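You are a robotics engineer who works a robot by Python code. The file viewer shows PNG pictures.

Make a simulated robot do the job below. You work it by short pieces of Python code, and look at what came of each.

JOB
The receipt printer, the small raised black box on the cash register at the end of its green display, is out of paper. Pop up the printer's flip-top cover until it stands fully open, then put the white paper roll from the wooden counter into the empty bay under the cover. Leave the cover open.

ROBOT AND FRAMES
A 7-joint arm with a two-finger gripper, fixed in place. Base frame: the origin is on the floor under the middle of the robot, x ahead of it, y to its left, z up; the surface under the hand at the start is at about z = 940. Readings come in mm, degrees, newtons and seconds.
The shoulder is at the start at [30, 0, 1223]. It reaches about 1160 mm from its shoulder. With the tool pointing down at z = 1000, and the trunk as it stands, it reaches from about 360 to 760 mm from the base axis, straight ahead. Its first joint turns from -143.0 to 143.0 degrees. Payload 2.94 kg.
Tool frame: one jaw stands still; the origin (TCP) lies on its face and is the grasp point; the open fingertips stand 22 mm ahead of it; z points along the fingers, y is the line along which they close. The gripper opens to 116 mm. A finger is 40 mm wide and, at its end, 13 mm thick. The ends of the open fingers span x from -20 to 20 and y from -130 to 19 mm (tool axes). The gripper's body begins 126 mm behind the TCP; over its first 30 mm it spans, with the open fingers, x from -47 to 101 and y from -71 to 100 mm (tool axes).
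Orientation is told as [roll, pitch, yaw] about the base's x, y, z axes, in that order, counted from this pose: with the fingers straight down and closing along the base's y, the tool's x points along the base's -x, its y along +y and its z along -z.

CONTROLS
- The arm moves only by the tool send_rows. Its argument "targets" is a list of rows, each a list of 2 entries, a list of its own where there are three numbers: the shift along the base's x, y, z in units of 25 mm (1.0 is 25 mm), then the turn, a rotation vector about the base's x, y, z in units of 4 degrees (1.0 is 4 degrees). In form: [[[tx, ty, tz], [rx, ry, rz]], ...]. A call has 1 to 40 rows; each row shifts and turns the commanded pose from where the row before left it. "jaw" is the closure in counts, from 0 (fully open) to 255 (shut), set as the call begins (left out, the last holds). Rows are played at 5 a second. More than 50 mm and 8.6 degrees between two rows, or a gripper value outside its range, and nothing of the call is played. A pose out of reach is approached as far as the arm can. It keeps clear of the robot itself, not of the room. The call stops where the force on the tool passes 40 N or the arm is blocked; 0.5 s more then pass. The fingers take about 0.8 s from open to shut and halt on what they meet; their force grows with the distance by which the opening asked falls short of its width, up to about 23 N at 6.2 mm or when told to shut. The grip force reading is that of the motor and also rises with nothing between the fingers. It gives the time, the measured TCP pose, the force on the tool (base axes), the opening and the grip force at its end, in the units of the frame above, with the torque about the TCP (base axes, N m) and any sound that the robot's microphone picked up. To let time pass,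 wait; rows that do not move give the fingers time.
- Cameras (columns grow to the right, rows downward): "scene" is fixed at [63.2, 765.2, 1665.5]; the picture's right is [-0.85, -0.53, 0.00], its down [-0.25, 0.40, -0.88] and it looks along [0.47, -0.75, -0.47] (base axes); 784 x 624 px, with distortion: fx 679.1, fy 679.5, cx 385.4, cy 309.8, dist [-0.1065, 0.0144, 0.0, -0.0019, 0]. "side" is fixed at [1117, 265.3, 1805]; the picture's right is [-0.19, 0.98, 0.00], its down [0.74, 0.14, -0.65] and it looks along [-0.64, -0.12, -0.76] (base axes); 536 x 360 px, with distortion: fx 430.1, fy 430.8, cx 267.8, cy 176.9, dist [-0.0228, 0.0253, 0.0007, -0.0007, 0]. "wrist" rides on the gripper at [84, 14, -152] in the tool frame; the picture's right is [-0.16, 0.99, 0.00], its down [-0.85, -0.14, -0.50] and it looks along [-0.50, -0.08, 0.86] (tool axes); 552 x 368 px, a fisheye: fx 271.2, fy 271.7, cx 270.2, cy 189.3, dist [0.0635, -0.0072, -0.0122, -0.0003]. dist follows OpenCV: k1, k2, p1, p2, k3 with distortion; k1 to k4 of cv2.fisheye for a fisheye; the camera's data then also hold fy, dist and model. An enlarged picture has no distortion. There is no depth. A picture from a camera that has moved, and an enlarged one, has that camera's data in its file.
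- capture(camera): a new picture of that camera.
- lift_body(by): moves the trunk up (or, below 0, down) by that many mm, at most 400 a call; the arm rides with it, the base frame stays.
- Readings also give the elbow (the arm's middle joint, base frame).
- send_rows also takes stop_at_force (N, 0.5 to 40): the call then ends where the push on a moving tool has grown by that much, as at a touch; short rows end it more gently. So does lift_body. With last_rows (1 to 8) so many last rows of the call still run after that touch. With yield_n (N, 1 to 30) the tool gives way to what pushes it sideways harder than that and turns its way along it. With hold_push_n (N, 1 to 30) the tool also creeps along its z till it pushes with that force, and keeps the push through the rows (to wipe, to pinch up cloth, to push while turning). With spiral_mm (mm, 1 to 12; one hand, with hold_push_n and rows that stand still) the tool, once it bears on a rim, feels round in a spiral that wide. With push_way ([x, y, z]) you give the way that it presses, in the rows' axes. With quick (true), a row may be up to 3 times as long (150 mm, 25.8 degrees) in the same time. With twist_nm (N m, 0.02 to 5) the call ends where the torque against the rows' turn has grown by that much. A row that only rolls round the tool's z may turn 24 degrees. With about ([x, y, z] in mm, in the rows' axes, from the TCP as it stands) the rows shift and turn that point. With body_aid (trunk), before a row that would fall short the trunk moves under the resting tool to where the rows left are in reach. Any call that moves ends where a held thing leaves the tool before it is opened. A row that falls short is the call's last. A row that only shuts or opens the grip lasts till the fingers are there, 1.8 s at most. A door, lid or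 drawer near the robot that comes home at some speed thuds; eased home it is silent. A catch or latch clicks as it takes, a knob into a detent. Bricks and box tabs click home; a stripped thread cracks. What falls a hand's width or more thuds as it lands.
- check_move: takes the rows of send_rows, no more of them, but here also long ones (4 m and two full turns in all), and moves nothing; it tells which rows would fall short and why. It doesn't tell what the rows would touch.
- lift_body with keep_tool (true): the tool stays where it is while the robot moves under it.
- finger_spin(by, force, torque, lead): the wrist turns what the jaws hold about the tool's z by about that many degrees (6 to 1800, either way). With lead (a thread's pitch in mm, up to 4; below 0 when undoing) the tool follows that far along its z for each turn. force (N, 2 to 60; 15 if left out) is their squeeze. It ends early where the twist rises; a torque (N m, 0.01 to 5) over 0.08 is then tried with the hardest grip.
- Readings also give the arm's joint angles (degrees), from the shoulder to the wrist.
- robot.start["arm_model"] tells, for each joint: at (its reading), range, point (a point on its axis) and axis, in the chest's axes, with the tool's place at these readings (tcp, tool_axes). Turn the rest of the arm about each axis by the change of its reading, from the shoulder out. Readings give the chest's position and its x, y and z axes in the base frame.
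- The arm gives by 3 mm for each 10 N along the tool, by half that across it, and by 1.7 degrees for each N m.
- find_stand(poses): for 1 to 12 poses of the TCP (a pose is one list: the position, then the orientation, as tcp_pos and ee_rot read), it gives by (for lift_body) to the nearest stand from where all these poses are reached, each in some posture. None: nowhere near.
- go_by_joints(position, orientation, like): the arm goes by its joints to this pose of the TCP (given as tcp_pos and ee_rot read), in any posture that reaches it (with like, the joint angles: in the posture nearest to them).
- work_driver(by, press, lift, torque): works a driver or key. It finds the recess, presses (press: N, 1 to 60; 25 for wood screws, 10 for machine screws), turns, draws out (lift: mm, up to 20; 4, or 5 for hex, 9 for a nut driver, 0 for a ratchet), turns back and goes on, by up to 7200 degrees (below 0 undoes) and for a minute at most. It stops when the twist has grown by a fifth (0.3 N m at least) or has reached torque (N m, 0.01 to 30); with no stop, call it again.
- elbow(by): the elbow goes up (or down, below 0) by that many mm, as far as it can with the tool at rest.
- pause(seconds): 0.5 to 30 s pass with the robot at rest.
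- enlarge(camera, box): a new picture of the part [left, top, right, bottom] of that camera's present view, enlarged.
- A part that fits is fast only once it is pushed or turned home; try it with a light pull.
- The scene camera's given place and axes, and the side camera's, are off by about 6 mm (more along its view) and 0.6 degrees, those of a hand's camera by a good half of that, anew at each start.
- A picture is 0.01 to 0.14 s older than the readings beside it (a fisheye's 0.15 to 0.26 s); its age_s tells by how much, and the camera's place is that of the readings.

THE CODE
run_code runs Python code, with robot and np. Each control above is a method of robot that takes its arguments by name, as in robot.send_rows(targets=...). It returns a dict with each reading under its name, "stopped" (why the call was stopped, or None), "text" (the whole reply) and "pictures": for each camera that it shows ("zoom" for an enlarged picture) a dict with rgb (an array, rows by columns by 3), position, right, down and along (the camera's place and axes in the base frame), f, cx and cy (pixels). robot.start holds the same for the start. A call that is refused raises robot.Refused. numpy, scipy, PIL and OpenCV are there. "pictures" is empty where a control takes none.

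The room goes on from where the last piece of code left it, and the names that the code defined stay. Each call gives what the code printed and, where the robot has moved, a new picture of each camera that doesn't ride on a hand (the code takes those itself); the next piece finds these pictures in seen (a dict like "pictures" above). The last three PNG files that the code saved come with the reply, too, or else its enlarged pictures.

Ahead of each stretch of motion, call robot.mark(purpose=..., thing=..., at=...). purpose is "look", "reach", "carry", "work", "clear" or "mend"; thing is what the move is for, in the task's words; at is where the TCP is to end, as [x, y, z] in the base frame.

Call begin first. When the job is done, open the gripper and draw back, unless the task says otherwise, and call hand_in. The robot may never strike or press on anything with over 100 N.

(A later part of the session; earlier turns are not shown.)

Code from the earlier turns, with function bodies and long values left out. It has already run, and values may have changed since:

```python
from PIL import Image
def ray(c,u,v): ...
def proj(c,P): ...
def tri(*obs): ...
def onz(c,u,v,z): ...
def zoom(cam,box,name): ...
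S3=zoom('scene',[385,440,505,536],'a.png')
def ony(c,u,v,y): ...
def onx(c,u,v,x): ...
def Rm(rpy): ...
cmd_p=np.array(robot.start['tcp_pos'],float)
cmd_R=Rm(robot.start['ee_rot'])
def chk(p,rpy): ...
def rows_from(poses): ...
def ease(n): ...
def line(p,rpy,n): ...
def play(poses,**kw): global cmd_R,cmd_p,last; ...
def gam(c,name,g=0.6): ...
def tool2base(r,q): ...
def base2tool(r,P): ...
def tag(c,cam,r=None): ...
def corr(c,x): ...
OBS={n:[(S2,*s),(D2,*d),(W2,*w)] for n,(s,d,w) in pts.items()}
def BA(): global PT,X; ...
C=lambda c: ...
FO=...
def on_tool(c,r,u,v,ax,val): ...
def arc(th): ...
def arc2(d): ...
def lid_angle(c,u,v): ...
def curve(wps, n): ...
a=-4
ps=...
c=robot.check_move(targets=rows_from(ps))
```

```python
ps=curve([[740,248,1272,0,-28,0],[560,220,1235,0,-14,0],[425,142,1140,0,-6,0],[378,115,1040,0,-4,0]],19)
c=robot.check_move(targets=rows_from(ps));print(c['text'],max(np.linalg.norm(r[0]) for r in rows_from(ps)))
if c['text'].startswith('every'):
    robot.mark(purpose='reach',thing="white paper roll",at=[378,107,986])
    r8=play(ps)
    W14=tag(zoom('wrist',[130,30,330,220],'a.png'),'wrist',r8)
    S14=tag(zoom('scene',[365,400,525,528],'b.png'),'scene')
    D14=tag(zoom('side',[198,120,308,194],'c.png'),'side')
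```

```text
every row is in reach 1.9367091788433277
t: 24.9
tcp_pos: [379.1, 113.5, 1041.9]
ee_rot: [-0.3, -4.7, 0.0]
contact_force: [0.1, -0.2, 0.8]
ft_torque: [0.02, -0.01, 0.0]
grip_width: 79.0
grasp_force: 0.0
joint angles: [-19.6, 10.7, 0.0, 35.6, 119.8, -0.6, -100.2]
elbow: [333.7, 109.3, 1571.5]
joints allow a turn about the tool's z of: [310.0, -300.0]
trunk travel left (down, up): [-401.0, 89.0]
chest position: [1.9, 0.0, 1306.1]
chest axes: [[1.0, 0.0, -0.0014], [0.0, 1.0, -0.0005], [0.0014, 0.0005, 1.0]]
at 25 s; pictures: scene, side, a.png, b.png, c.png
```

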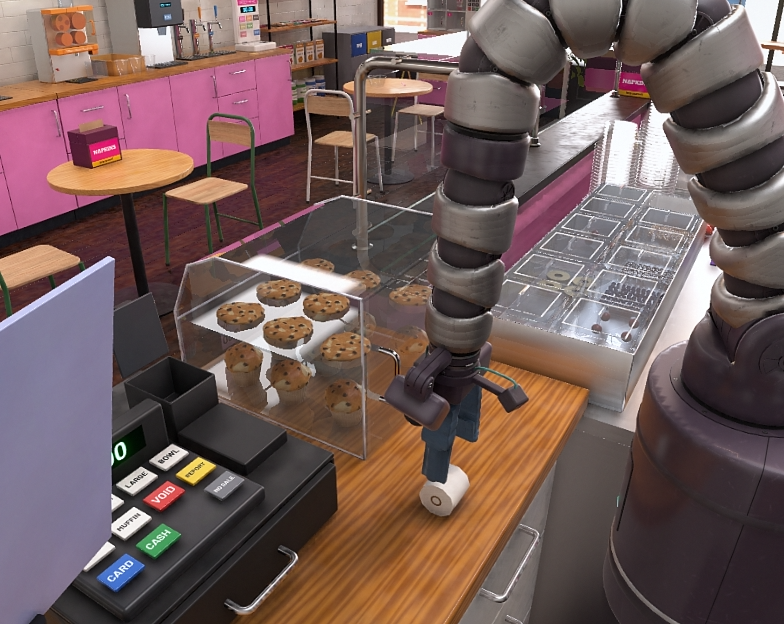

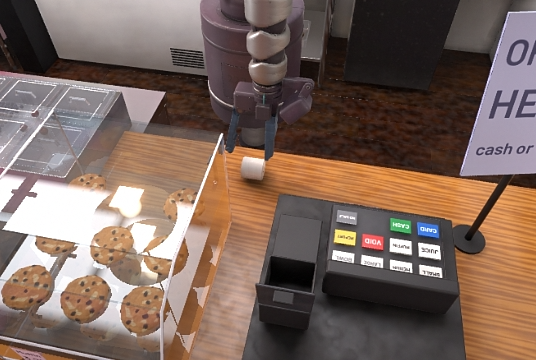

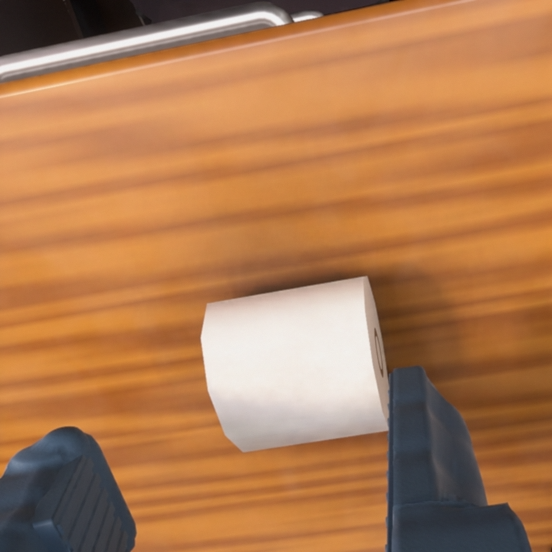

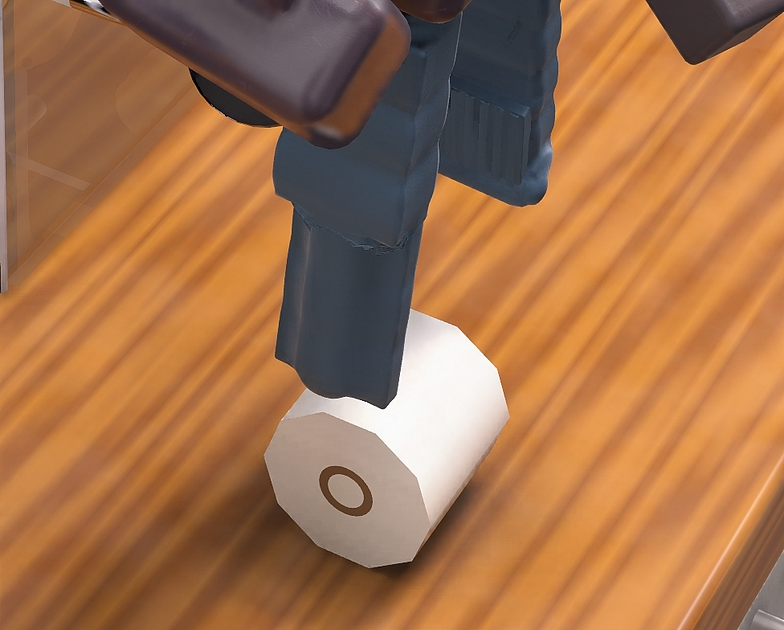

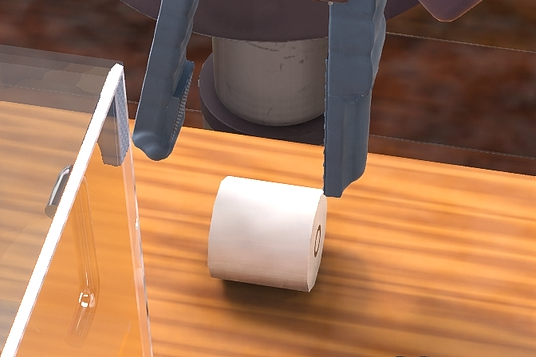

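```python
OBS['core'].append((W14,379.5,352))
FO+=[(S14,r8,1,1,384,409),(S14,r8,-1,1,275,357),(D14,r8,-1,0,323,196)]
BA()
core=PT['core']
V=np.array([ony(C(S3),*uv,core[1]) for uv in [(301,290),(370,317),(426,377),(443,443),(420,487),(362,496),(294,467),(241,410),(223,348),(246,301)]]);print(V,V.mean(0))
print('near edge',onz(C(W14),206,304,core[2]),onz(C(W14),364,276,core[2]),onz(C(S3),549,294,core[2]),onz(C(S3),443,443,core[2]))
print('top far edge',onz(C(S3),411,150,core[2]+26.6),onz(C(S3),301,290,core[2]+26.6))
print(tri((C(W14),206,304),(C(S3),549,294)),tri((C(W14),201,339),(C(S3),532,233)))
for b in (-9,-12,-16,-20):
    print(b,robot.check_move(targets=rows_from([(np.array([378,107,985.]),Rm([0,-4,0]))]+[(np.array(p[:3],float),Rm([0,p[3],0])) for p in [[385,110,1040,-4],[420,150,1150,-4],[520,220,1215,-6],[640,248,1215,b],[700,248,1200,b-2],[745,250,1180,b-3],[750,250,1155,b-1],[755,250,1130,b],[755,247,1096,b]]]))['text'])
```

```text
[[ -1.02  -6.86   1.75   0.16  -0.14  -0.51]
 [ -4.88  -7.56   0.41   0.24  -0.04   0.23]
 [  2.29  -3.49 -10.47   0.42  -0.12   0.13]] [17.67  8.24] rms 0.7469997149975416 [-0.06 -0.13  0.35  0.49 -0.18 -0.23 -0.67 -0.09  0.93 -0.46  0.41 -0.67
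  0.07  0.14  1.46  0.28 -0.6   0.56  1.49  0.4   0.71  0.02 -0.67  0.73
 -0.07  0.04  0.9   0.29 -0.85 -0.45 -0.66 -0.54 -0.17  0.82]
n- [ 710.67  185.29 1119.67]
n+ [ 710.54  274.13 1120.54]
f+ [ 808.88  274.26 1121.26]
f- [ 808.88  185.75 1120.22]
tab far top + [ 718.48  244.15 1139.2 ]
tab far top - [ 718.86  215.3  1138.24]
tab near top + [ 713.38  244.27 1138.92]
tab near top - [ 713.19  215.08 1138.18]
core [380.45 107.53 966.46]
nosale [ 569.83  322.54 1075.52]
bowl [ 669.5   323.17 1076.23]
plate n+ [ 581.11  273.59 1066.34]
plate n- [ 581.69  184.18 1064.15]
[[388.94 107.53 993.28]
 [371.76 107.53 993.74]
 [357.51 107.53 983.23]
 [352.51 107.53 966.23]
 [357.45 107.53 950.4 ]
 [371.6  107.53 940.18]
 [389.01 107.53 939.97]
 [403.05 107.53 950.28]
 [408.12 107.53 966.61]
 [402.6  107.53 983.41]] [380.25 107.53 966.73]
near edge [352.85  53.62 966.46] [352.58 108.23 966.46] [352.54  53.02 966.46] [352.41 107.75 966.46]
top far edge [389.12  53.37 993.06] [389.05 107.32 993.06]
(array([352.36,  53.94, 967.4 ]), array([0.19, 0.19])) (array([357.72,  54.17, 983.62]), array([0.41, 0.41]))
-9 would fall short: row 7, 8, 9, 10 (row 7: joint 5 at its end (1 is at the shoulder); short by 29.0 mm and 1.0 degrees; another posture of the arm reaches the last pose; with body_aid the robot looks for a place from which the rows are in reach)
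-12 would fall short: row 7, 8, 9, 10 (row 7: joint 5 at its end (1 is at the shoulder); short by 6.0 mm and 0.0 degrees; another posture of the arm reaches the last pose; with body_aid the robot looks for a place from which the rows are in reach)
-16 would fall short: row 9, 10 (row 9: joint 5 at its end (1 is at the shoulder); short by 22.0 mm and 1.0 degrees; another posture of the arm reaches the last pose; with body_aid the robot looks for a place from which the rows are in reach)
-20 every row is in reach
at 25 s; pictures: scene, side
```

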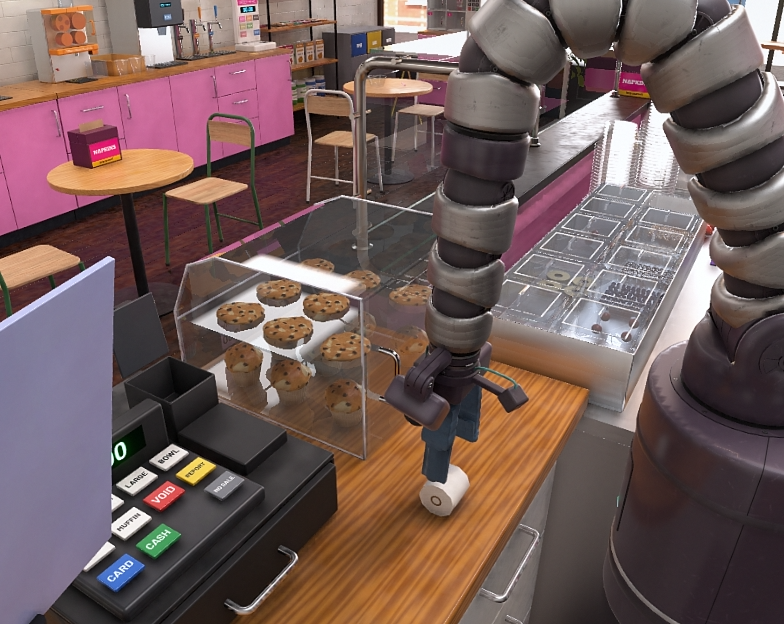

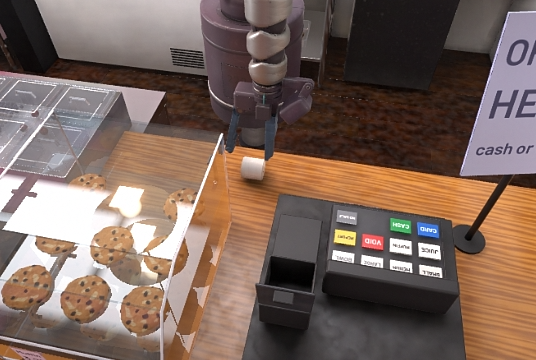

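```python
robot.mark(purpose='reach',thing="white paper roll",at=[380,108,985])
ps=curve([[379,113.5,1008,0,-4,0],[379.5,109.6,983.5,0,-4,0]],5)
r=play(ps,jaw=100)
if not r['stopped'] and np.linalg.norm(r['contact_force'])<4:
    r9=play([(cmd_p,cmd_R)],jaw=160)
    W15=tag(zoom('wrist',[130,30,330,220],'a.png'),'wrist',r9)
    S15=tag(zoom('scene',[365,400,525,528],'b.png'),'scene')
    D15=tag(zoom('side',[198,120,308,194],'c.png'),'side')
```

```text
t: 26.4
tcp_pos: [379.7, 108.2, 986.0]
ee_rot: [-0.2, -4.5, 0.1]
contact_force: [0.5, 0.1, -0.3]
ft_torque: [-0.02, 0.01, -0.01]
grip_width: 70.5
grasp_force: 0.1
joint angles: [-18.4, 14.0, -9.5, 35.4, 128.8, 4.9, -97.4]
elbow: [340.0, 161.5, 1513.0]
joints allow a turn about the tool's z of: [310.0, -110.0]
trunk travel left (down, up): [-402.0, 88.0]
chest position: [2.9, 0.3, 1306.8]
chest axes: [[1.0, 0.0, -0.0015], [0.0, 1.0, -0.0007], [0.0015, 0.0007, 1.0]]
t: 26.9
tcp_pos: [379.1, 107.7, 987.7]
ee_rot: [-0.2, -4.4, 0.1]
contact_force: [-0.7, 0.1, 1.1]
mean force: [0.02, 0.23, 0.07]
ft_torque: [0.0, -0.01, 0.01]
grip_width: 53.3
grasp_force: 22.1
joint angles: [-18.4, 14.0, -9.3, 35.4, 128.5, 4.7, -97.5]
elbow: [339.8, 156.2, 1510.7]
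joints allow a turn about the tool's z of: [310.0, -110.0]
trunk travel left (down, up): [-402.0, 88.0]
chest position: [2.8, 0.3, 1306.8]
chest axes: [[1.0, 0.0, -0.0015], [0.0, 1.0, -0.0007], [0.0015, 0.0007, 1.0]]
at 27 s; pictures: scene, side, a.png, b.png, c.png
```

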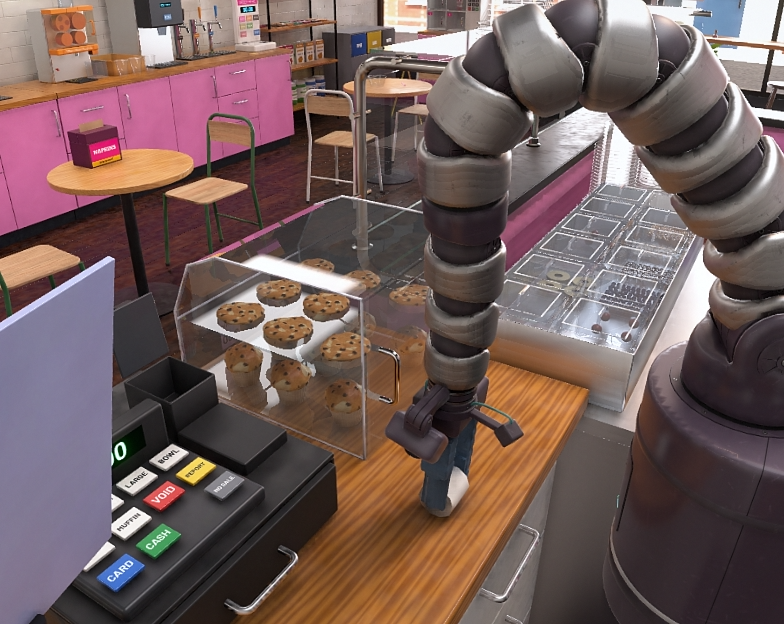

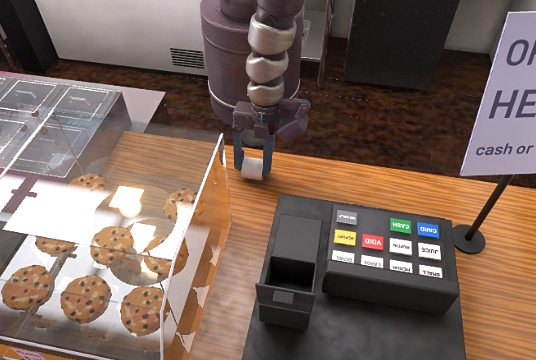

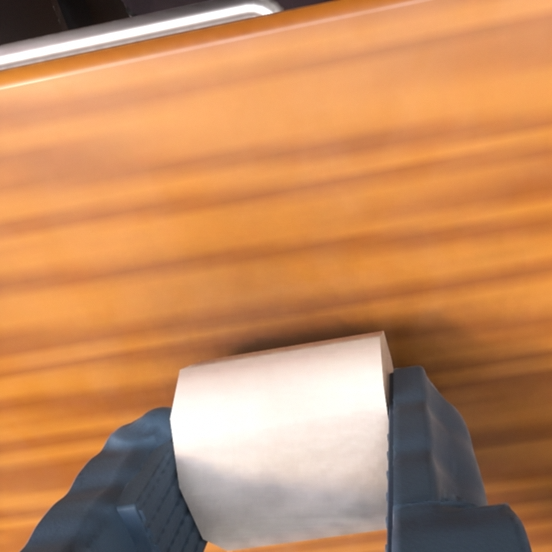

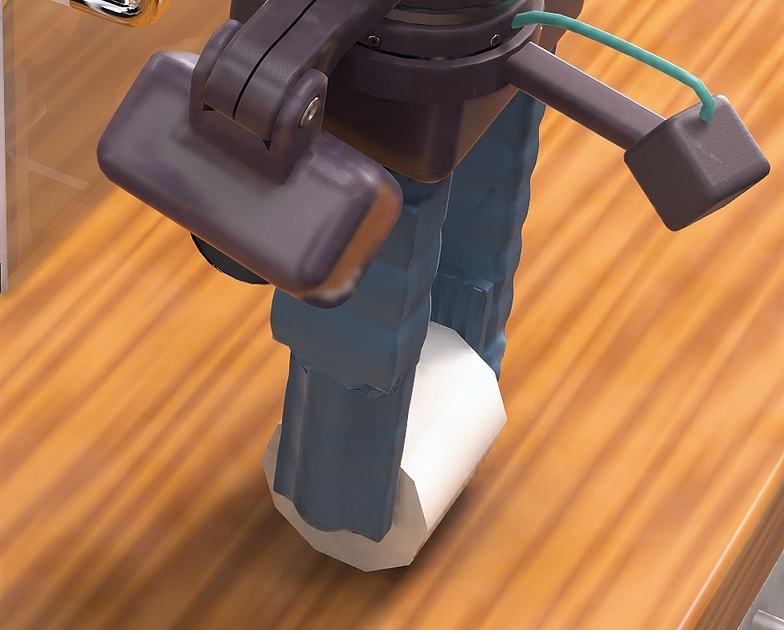

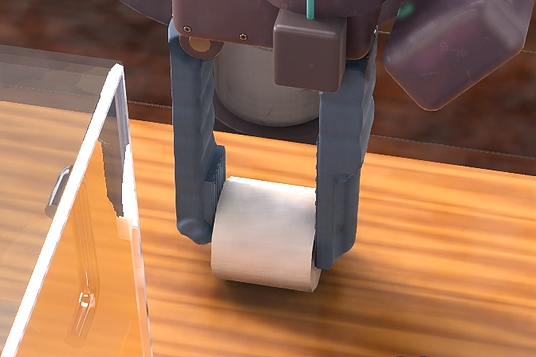

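```python
cmd_p=cmd_p+[0,-1.3,2]
ps=curve([[386,116,1050,0,-4,0],[450,180,1160,0,-7,0],[600,242,1210,0,-15,0],[705,248,1203,0,-20,0],[748,248,1178,0,-20,0]],19)
c=robot.check_move(targets=rows_from(ps+[(np.array(p,float),Rm([0,-20,0])) for p in [[753,248,1160],[754,248,1140],[755,243,1120],[755,243,1096]]]));print(c['text'],max(np.linalg.norm(r[0]) for r in rows_from(ps)))
if c['text'].startswith('every'):
    robot.mark(purpose='carry',thing="white paper roll",at=[755,245,1100])
    r10=play(ps)
    W16=tag(zoom('wrist',[130,30,330,220],'a.png'),'wrist',r10);gam(W16,'a.png',0.7)
    S16=tag(zoom('scene',[80,280,260,424],'b.png'),'scene')
    D16=tag(zoom('side',[215,215,365,315],'c.png'),'side')
```

```text
every row is in reach 1.868371545852461
t: 31.3
tcp_pos: [748.3, 247.4, 1177.7]
ee_rot: [-0.1, -20.5, -0.1]
contact_force: [0.8, 0.4, -0.7]
ft_torque: [0.04, -0.01, 0.0]
grip_width: 53.1
grasp_force: 22.6
joint angles: [-51.1, 21.3, 19.8, 7.1, 157.1, -21.0, -161.4]
elbow: [425.9, 183.1, 1529.2]
joints allow a turn about the tool's z of: [340.0, -10.0]
trunk travel left (down, up): [-402.0, 88.0]
chest position: [4.1, 1.8, 1308.6]
chest axes: [[1.0, -0.0001, -0.0023], [0.0001, 1.0, -0.0012], [0.0023, 0.0012, 1.0]]
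at 31 s; pictures: scene, side, a.png, b.png, c.png
```

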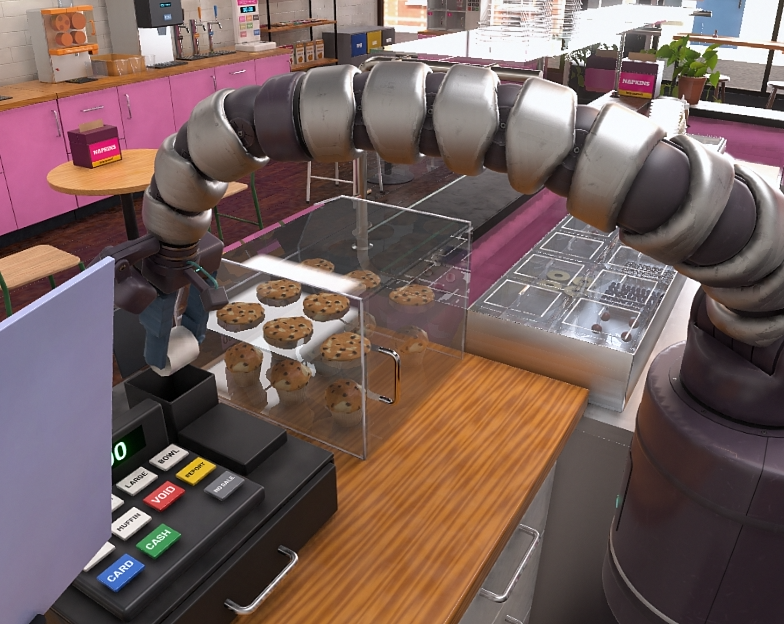

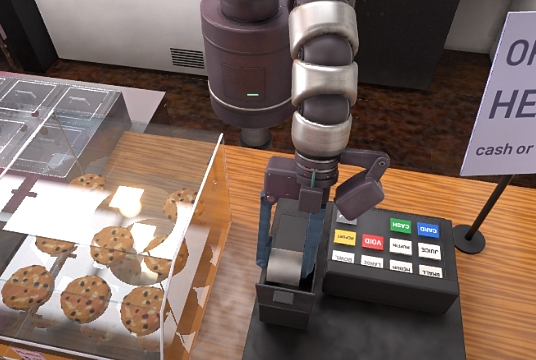

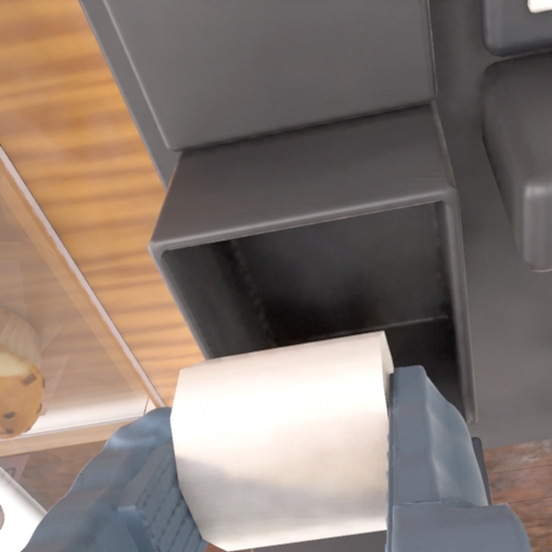

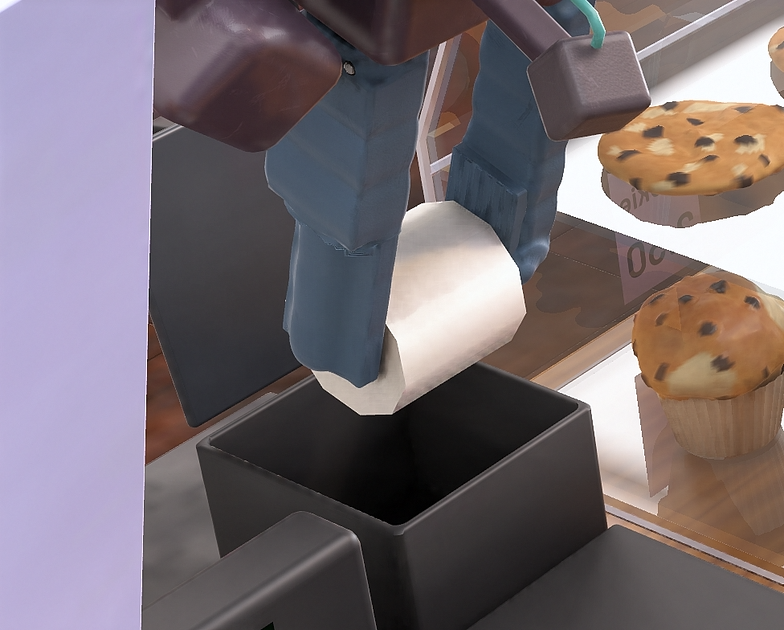

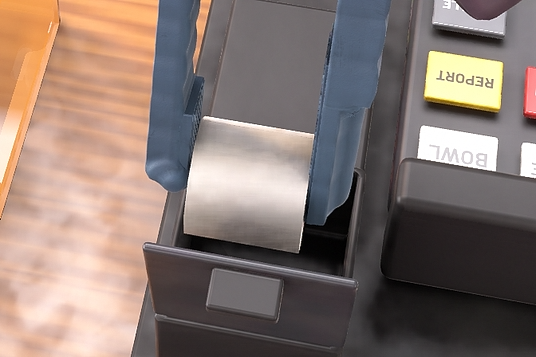

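```python
for uv in [(162,251),(444,200),(149,246),(457,190),(468,422)]: print(onz(C(W16),*uv,1115.7))
print('roll -y vertex',tri((C(W16),180,369),(C(S16),526,313)),'roll +y vertex',tri((C(W16),380,336),(C(S16),405,382)))
print('floor',onx(C(W16),448,317,804.5))
print('finger outer',on_tool(W16,r10,486,500,0,0),on_tool(W16,r10,520,520,0,10),on_tool(D16,r10,350,190,0,0),on_tool(D16,r10,373,108,0,0))
```

```text
[ 713.3   188.43 1115.7 ]
[ 713.01  269.22 1115.7 ]
[ 711.14  185.59 1115.7 ]
[ 710.82  272.97 1115.7 ]
[ 804.35  270.17 1115.7 ]
roll -y vertex (array([ 728.03,  193.21, 1150.62]), array([0.31, 0.31])) roll +y vertex (array([ 726.57,  247.71, 1153.11]), array([0.9, 0.9]))
floor [ 804.5   270.03 1050.92]
finger outer [  0.    19.57 -20.61] [ 10.    23.86 -43.15] [ 0.   19.78 12.39] [  0.    24.08 -36.59]
at 31 s; pictures: none, as the robot has not moved
```

```python
Rb=Rm([0,-20,0])
ps=[(np.array(p,float),Rb) for p in [[751,247,1166],[753,247,1153],[753,246,1143],[753,244.3,1139.5],[753,243.2,1139],[753,242.5,1139]]]
r11=play(ps,stop_at_force=10)
W17=tag(zoom('wrist',[130,30,330,220],'a.png'),'wrist',r11);gam(W17,'a.png',0.7)
S17=tag(zoom('scene',[80,280,260,424],'b.png'),'scene')
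D17=tag(zoom('side',[215,215,365,315],'c.png'),'side')
```

```text
t: 33.6
tcp_pos: [753.1, 242.3, 1138.9]
ee_rot: [-0.1, -20.5, -0.1]
contact_force: [0.7, 1.9, -0.2]
ft_torque: [0.03, 0.01, -0.02]
grip_width: 53.1
grasp_force: 22.8
joint angles: [-46.3, 22.0, 17.5, 8.6, 159.0, -18.9, -159.9]
elbow: [439.5, 181.5, 1511.3]
joints allow a turn about the tool's z of: [340.0, -10.0]
trunk travel left (down, up): [-402.0, 88.0]
chest position: [4.2, 1.9, 1308.9]
chest axes: [[1.0, 0.0, -0.0023], [0.0, 1.0, -0.0013], [0.0023, 0.0013, 1.0]]
at 34 s; pictures: scene, side, a.png, b.png, c.png
```

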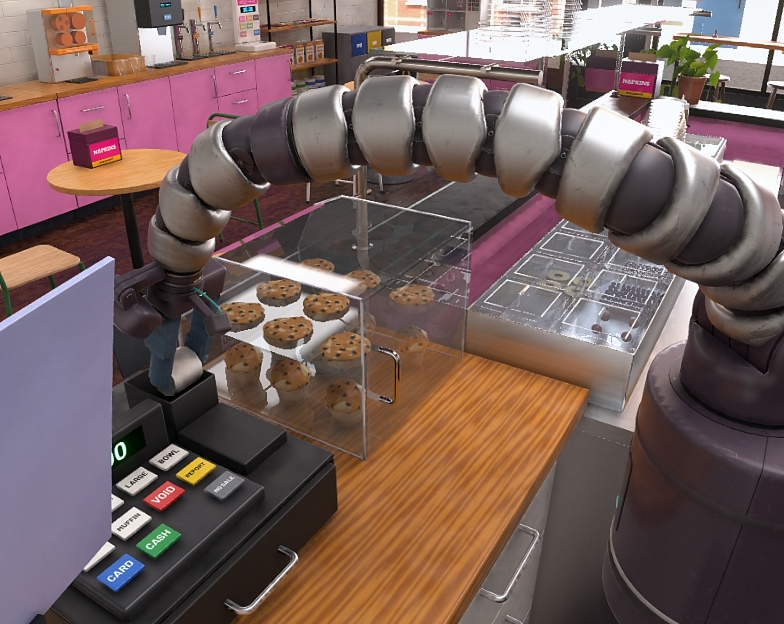

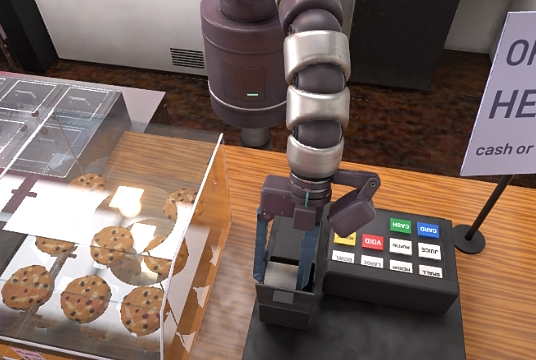

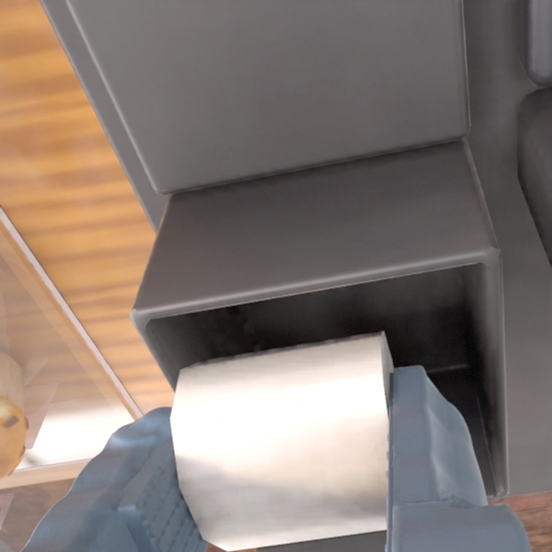

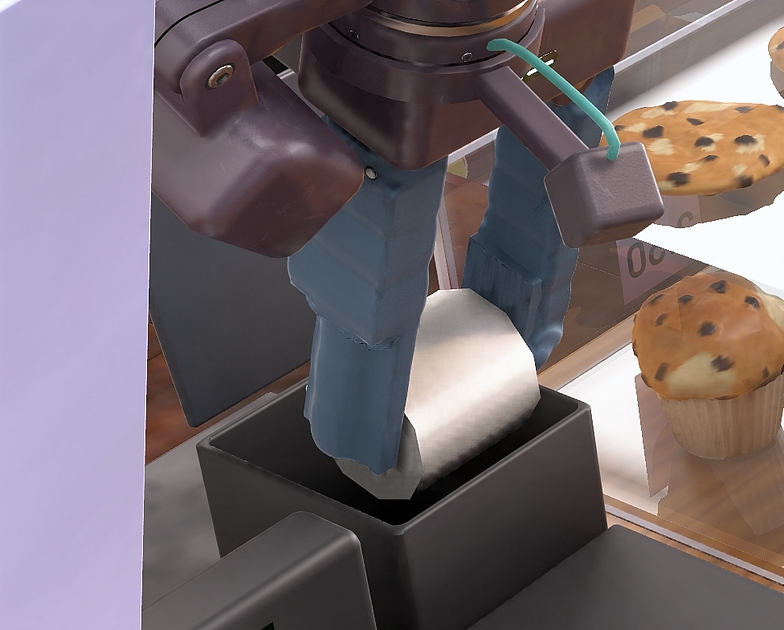

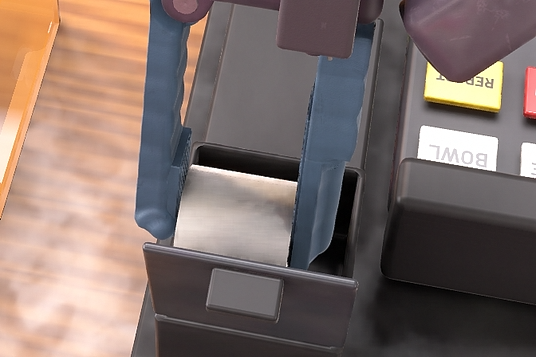

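```python
r=play([(np.array([753,240.6,1138.3]),Rb)])
if 2.5<r['contact_force'][1]<18:
    yy=240.6-(0.6 if r['contact_force'][1]<7 else 0)
    ps=[(np.array([x,yy,z],float),Rb) for x,z in [(753,1138.3),(753,1137.8),(753,1134),(753,1129),(753,1124),(753,1119),(753,1114),(753,1109),(753,1105),(753,1102),(753,1100)]]
    c=robot.check_move(targets=rows_from(ps));print(c['text'])
    if c['text'].startswith('every'): r12=play(ps,jaw=95,stop_at_force=12)
W18=tag(zoom('wrist',[130,60,330,250],'a.png'),'wrist',last);gam(W18,'a.png',0.7)
S18=tag(zoom('scene',[80,280,260,424],'b.png'),'scene')
D18=tag(zoom('side',[215,215,365,315],'c.png'),'side')
```

```text
t: 34.0
tcp_pos: [753.0, 242.2, 1138.9]
ee_rot: [0.0, -20.6, 0.0]
contact_force: [0.7, 4.7, -0.1]
ft_torque: [0.12, -0.08, -0.06]
grip_width: 53.1
grasp_force: 21.8
joint angles: [-46.2, 21.9, 17.5, 8.7, 158.9, -18.8, -159.9]
elbow: [438.3, 182.4, 1512.0]
joints allow a turn about the tool's z of: [340.0, -10.0]
trunk travel left (down, up): [-402.0, 88.0]
chest position: [4.2, 2.3, 1308.9]
chest axes: [[1.0, 0.0002, -0.0023], [-0.0002, 1.0, -0.0016], [0.0023, 0.0016, 1.0]]
every row is in reach
t: 37.7
tcp_pos: [754.5, 242.8, 1101.3]
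ee_rot: [0.0, -20.7, 0.1]
contact_force: [-0.6, 5.3, 1.0]
ft_torque: [0.02, 0.02, -0.02]
grip_width: 72.6
grasp_force: 0.1
joint angles: [-45.1, 22.9, 17.0, 9.2, 160.3, -17.2, -159.4]
elbow: [445.4, 181.0, 1487.7]
joints allow a turn about the tool's z of: [340.0, -10.0]
trunk travel left (down, up): [-402.0, 88.0]
chest position: [2.3, 3.0, 1307.8]
chest axes: [[1.0, 0.0, -0.0022], [0.0, 1.0, -0.0018], [0.0022, 0.0018, 1.0]]
at 38 s; pictures: scene, side, a.png, b.png, c.png
```

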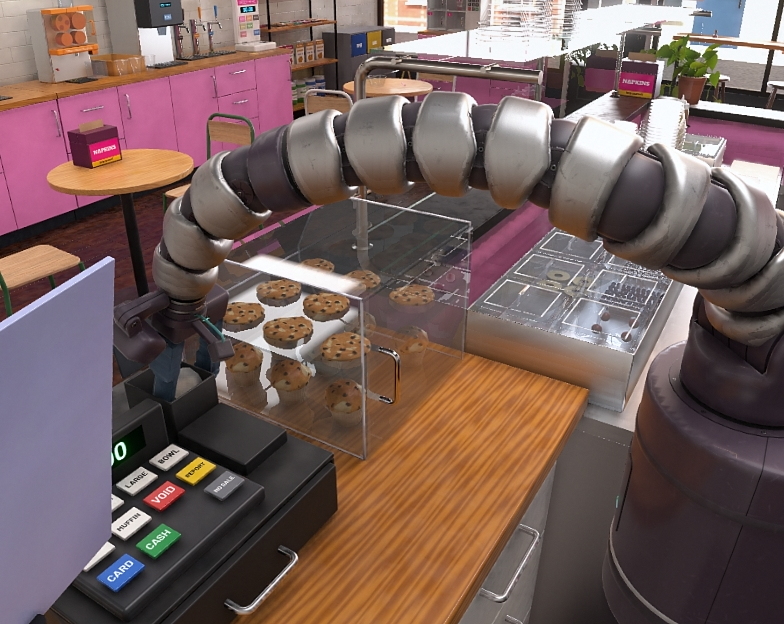

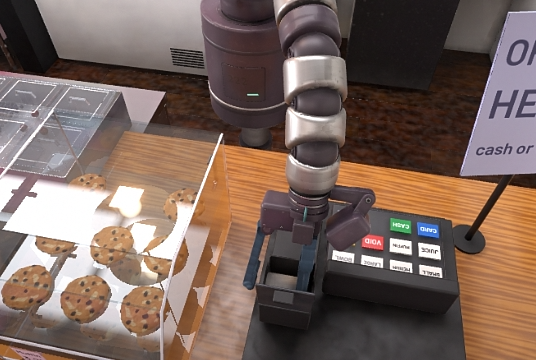

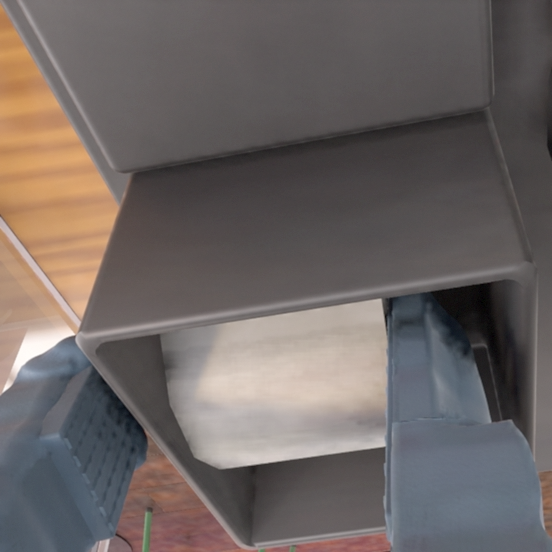

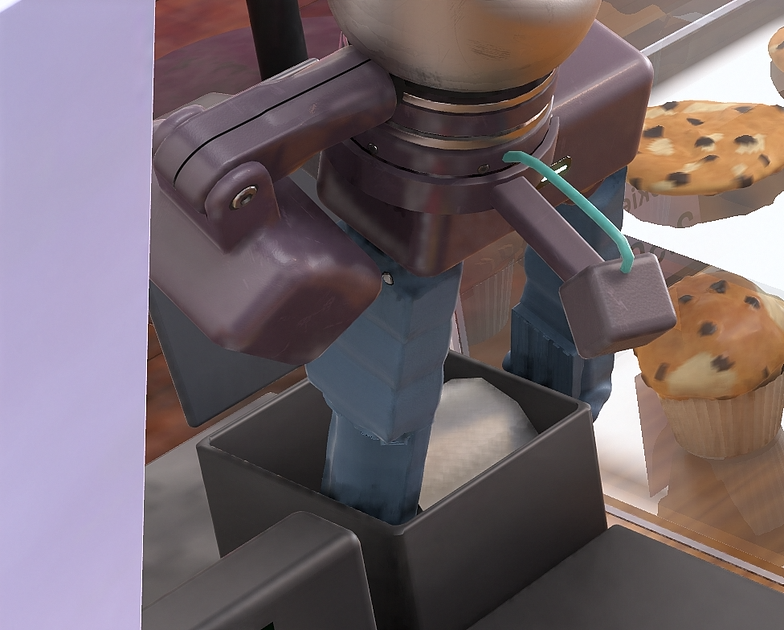

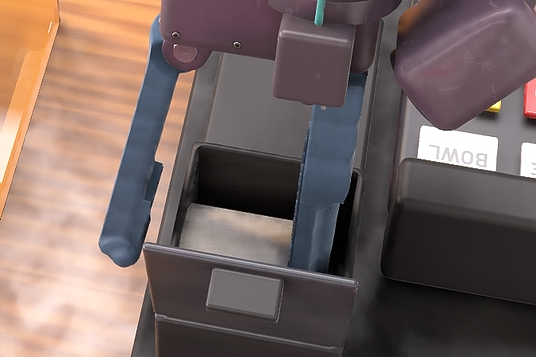

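```python
robot.mark(purpose='clear',thing="white paper roll",at=[650,247,1270])
ps=[(np.array(p,float),Rb) for p in [[753,243,1099.5],[753,245.3,1100],[753,245.5,1106],[752,245.5,1121],[749,245.7,1144],[741,246,1173],[723,246,1205],[696,247,1235],[671,247,1256],[655,247,1267],[650,247,1270]]]
c=robot.check_move(targets=rows_from(ps));print(c['text'])
if c['text'].startswith('every'):
    r13=play(ps,jaw=0)
    W19=tag(zoom('wrist',[140,60,340,250],'a.png'),'wrist',last);gam(W19,'a.png',0.7)
    S19=tag(zoom('scene',[80,280,260,424],'b.png'),'scene')
    D19=tag(zoom('side',[215,235,365,335],'c.png'),'side')
```

```text
every row is in reach
t: 40.9
tcp_pos: [650.8, 246.6, 1269.4]
ee_rot: [-0.1, -20.3, 0.2]
contact_force: [-0.4, -0.6, -0.2]
ft_torque: [0.02, 0.0, 0.01]
grip_width: 115.9
grasp_force: 0.0
joint angles: [-42.1, 12.4, 12.6, 16.2, 147.3, -19.7, -144.1]
elbow: [359.3, 139.0, 1641.9]
joints allow a turn about the tool's z of: [320.0, -20.0]
trunk travel left (down, up): [-393.0, 97.0]
chest position: [2.8, 1.5, 1298.0]
chest axes: [[1.0, -0.0001, -0.0018], [0.0001, 1.0, -0.0009], [0.0018, 0.0009, 1.0]]
at 41 s; pictures: scene, side, a.png, b.png, c.png
```

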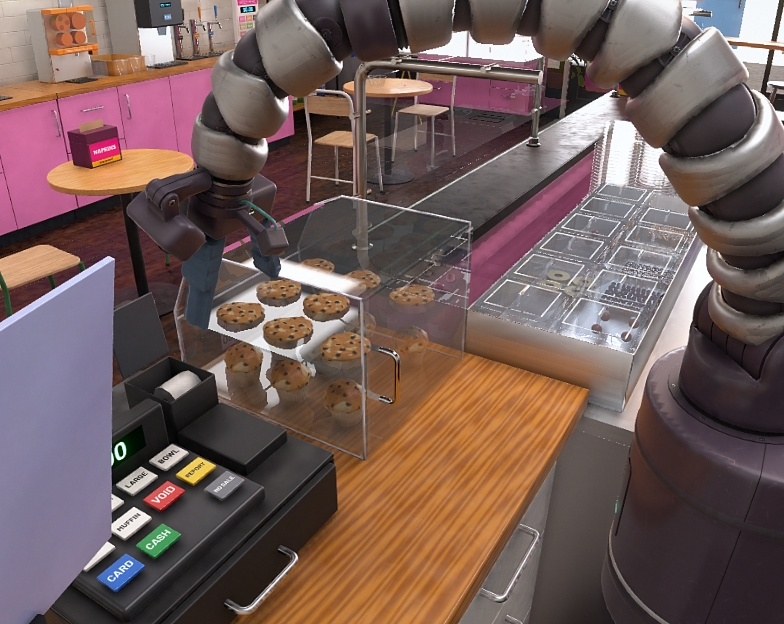

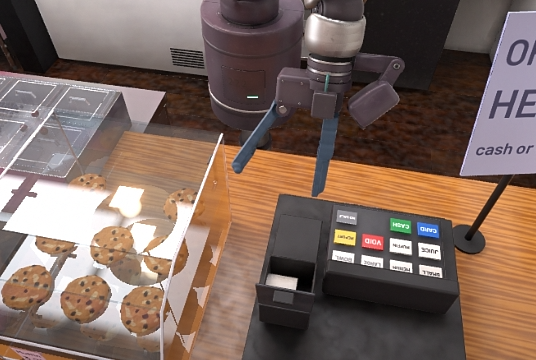

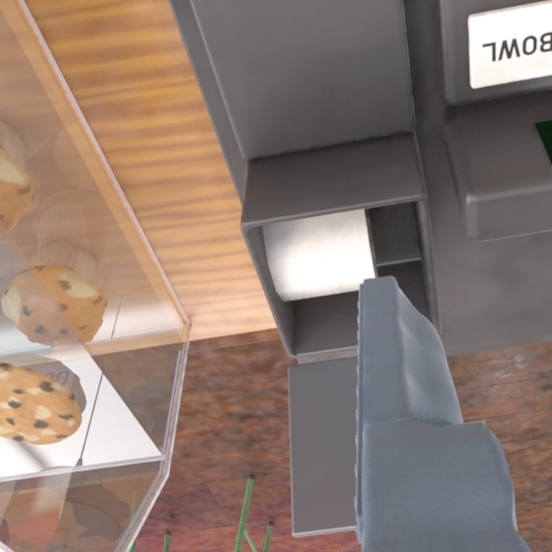

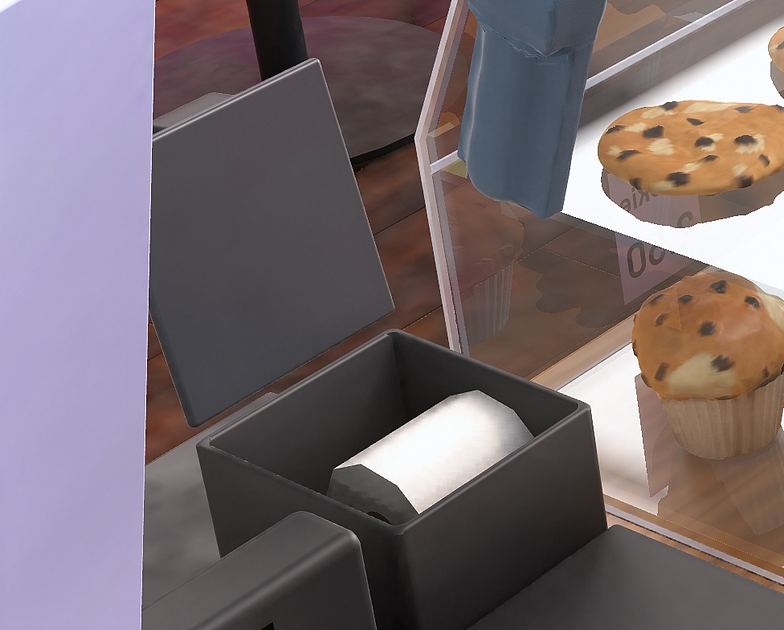

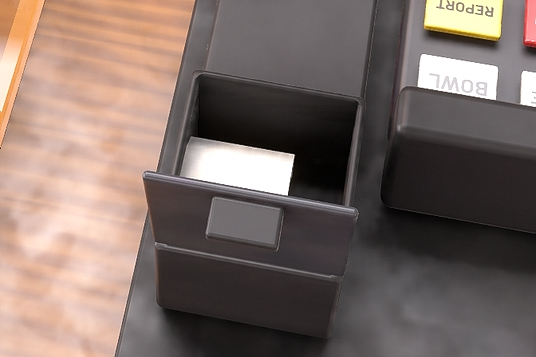

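```python
w=robot.capture(camera='wrist')['pictures']['wrist'];Image.fromarray(w['rgb']).save('a.png')
print(lid_angle(S19,316,59),'roll top',ony(C(S19),359,463,243))
```

```text
(np.float64(100.38899563699503), np.float64(99.2453027562306)) roll top [ 765.88  243.   1104.47]
at 41 s; pictures: a.png
```

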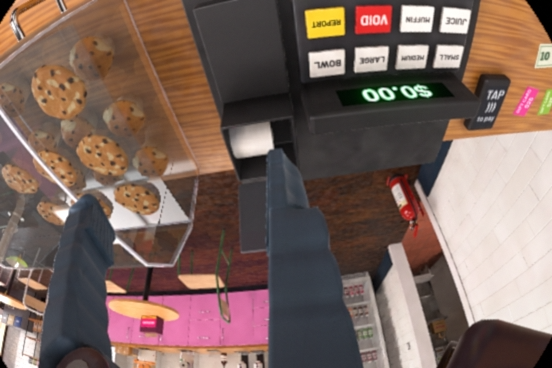

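Request:
hand_in()

```text
Handed in.
```

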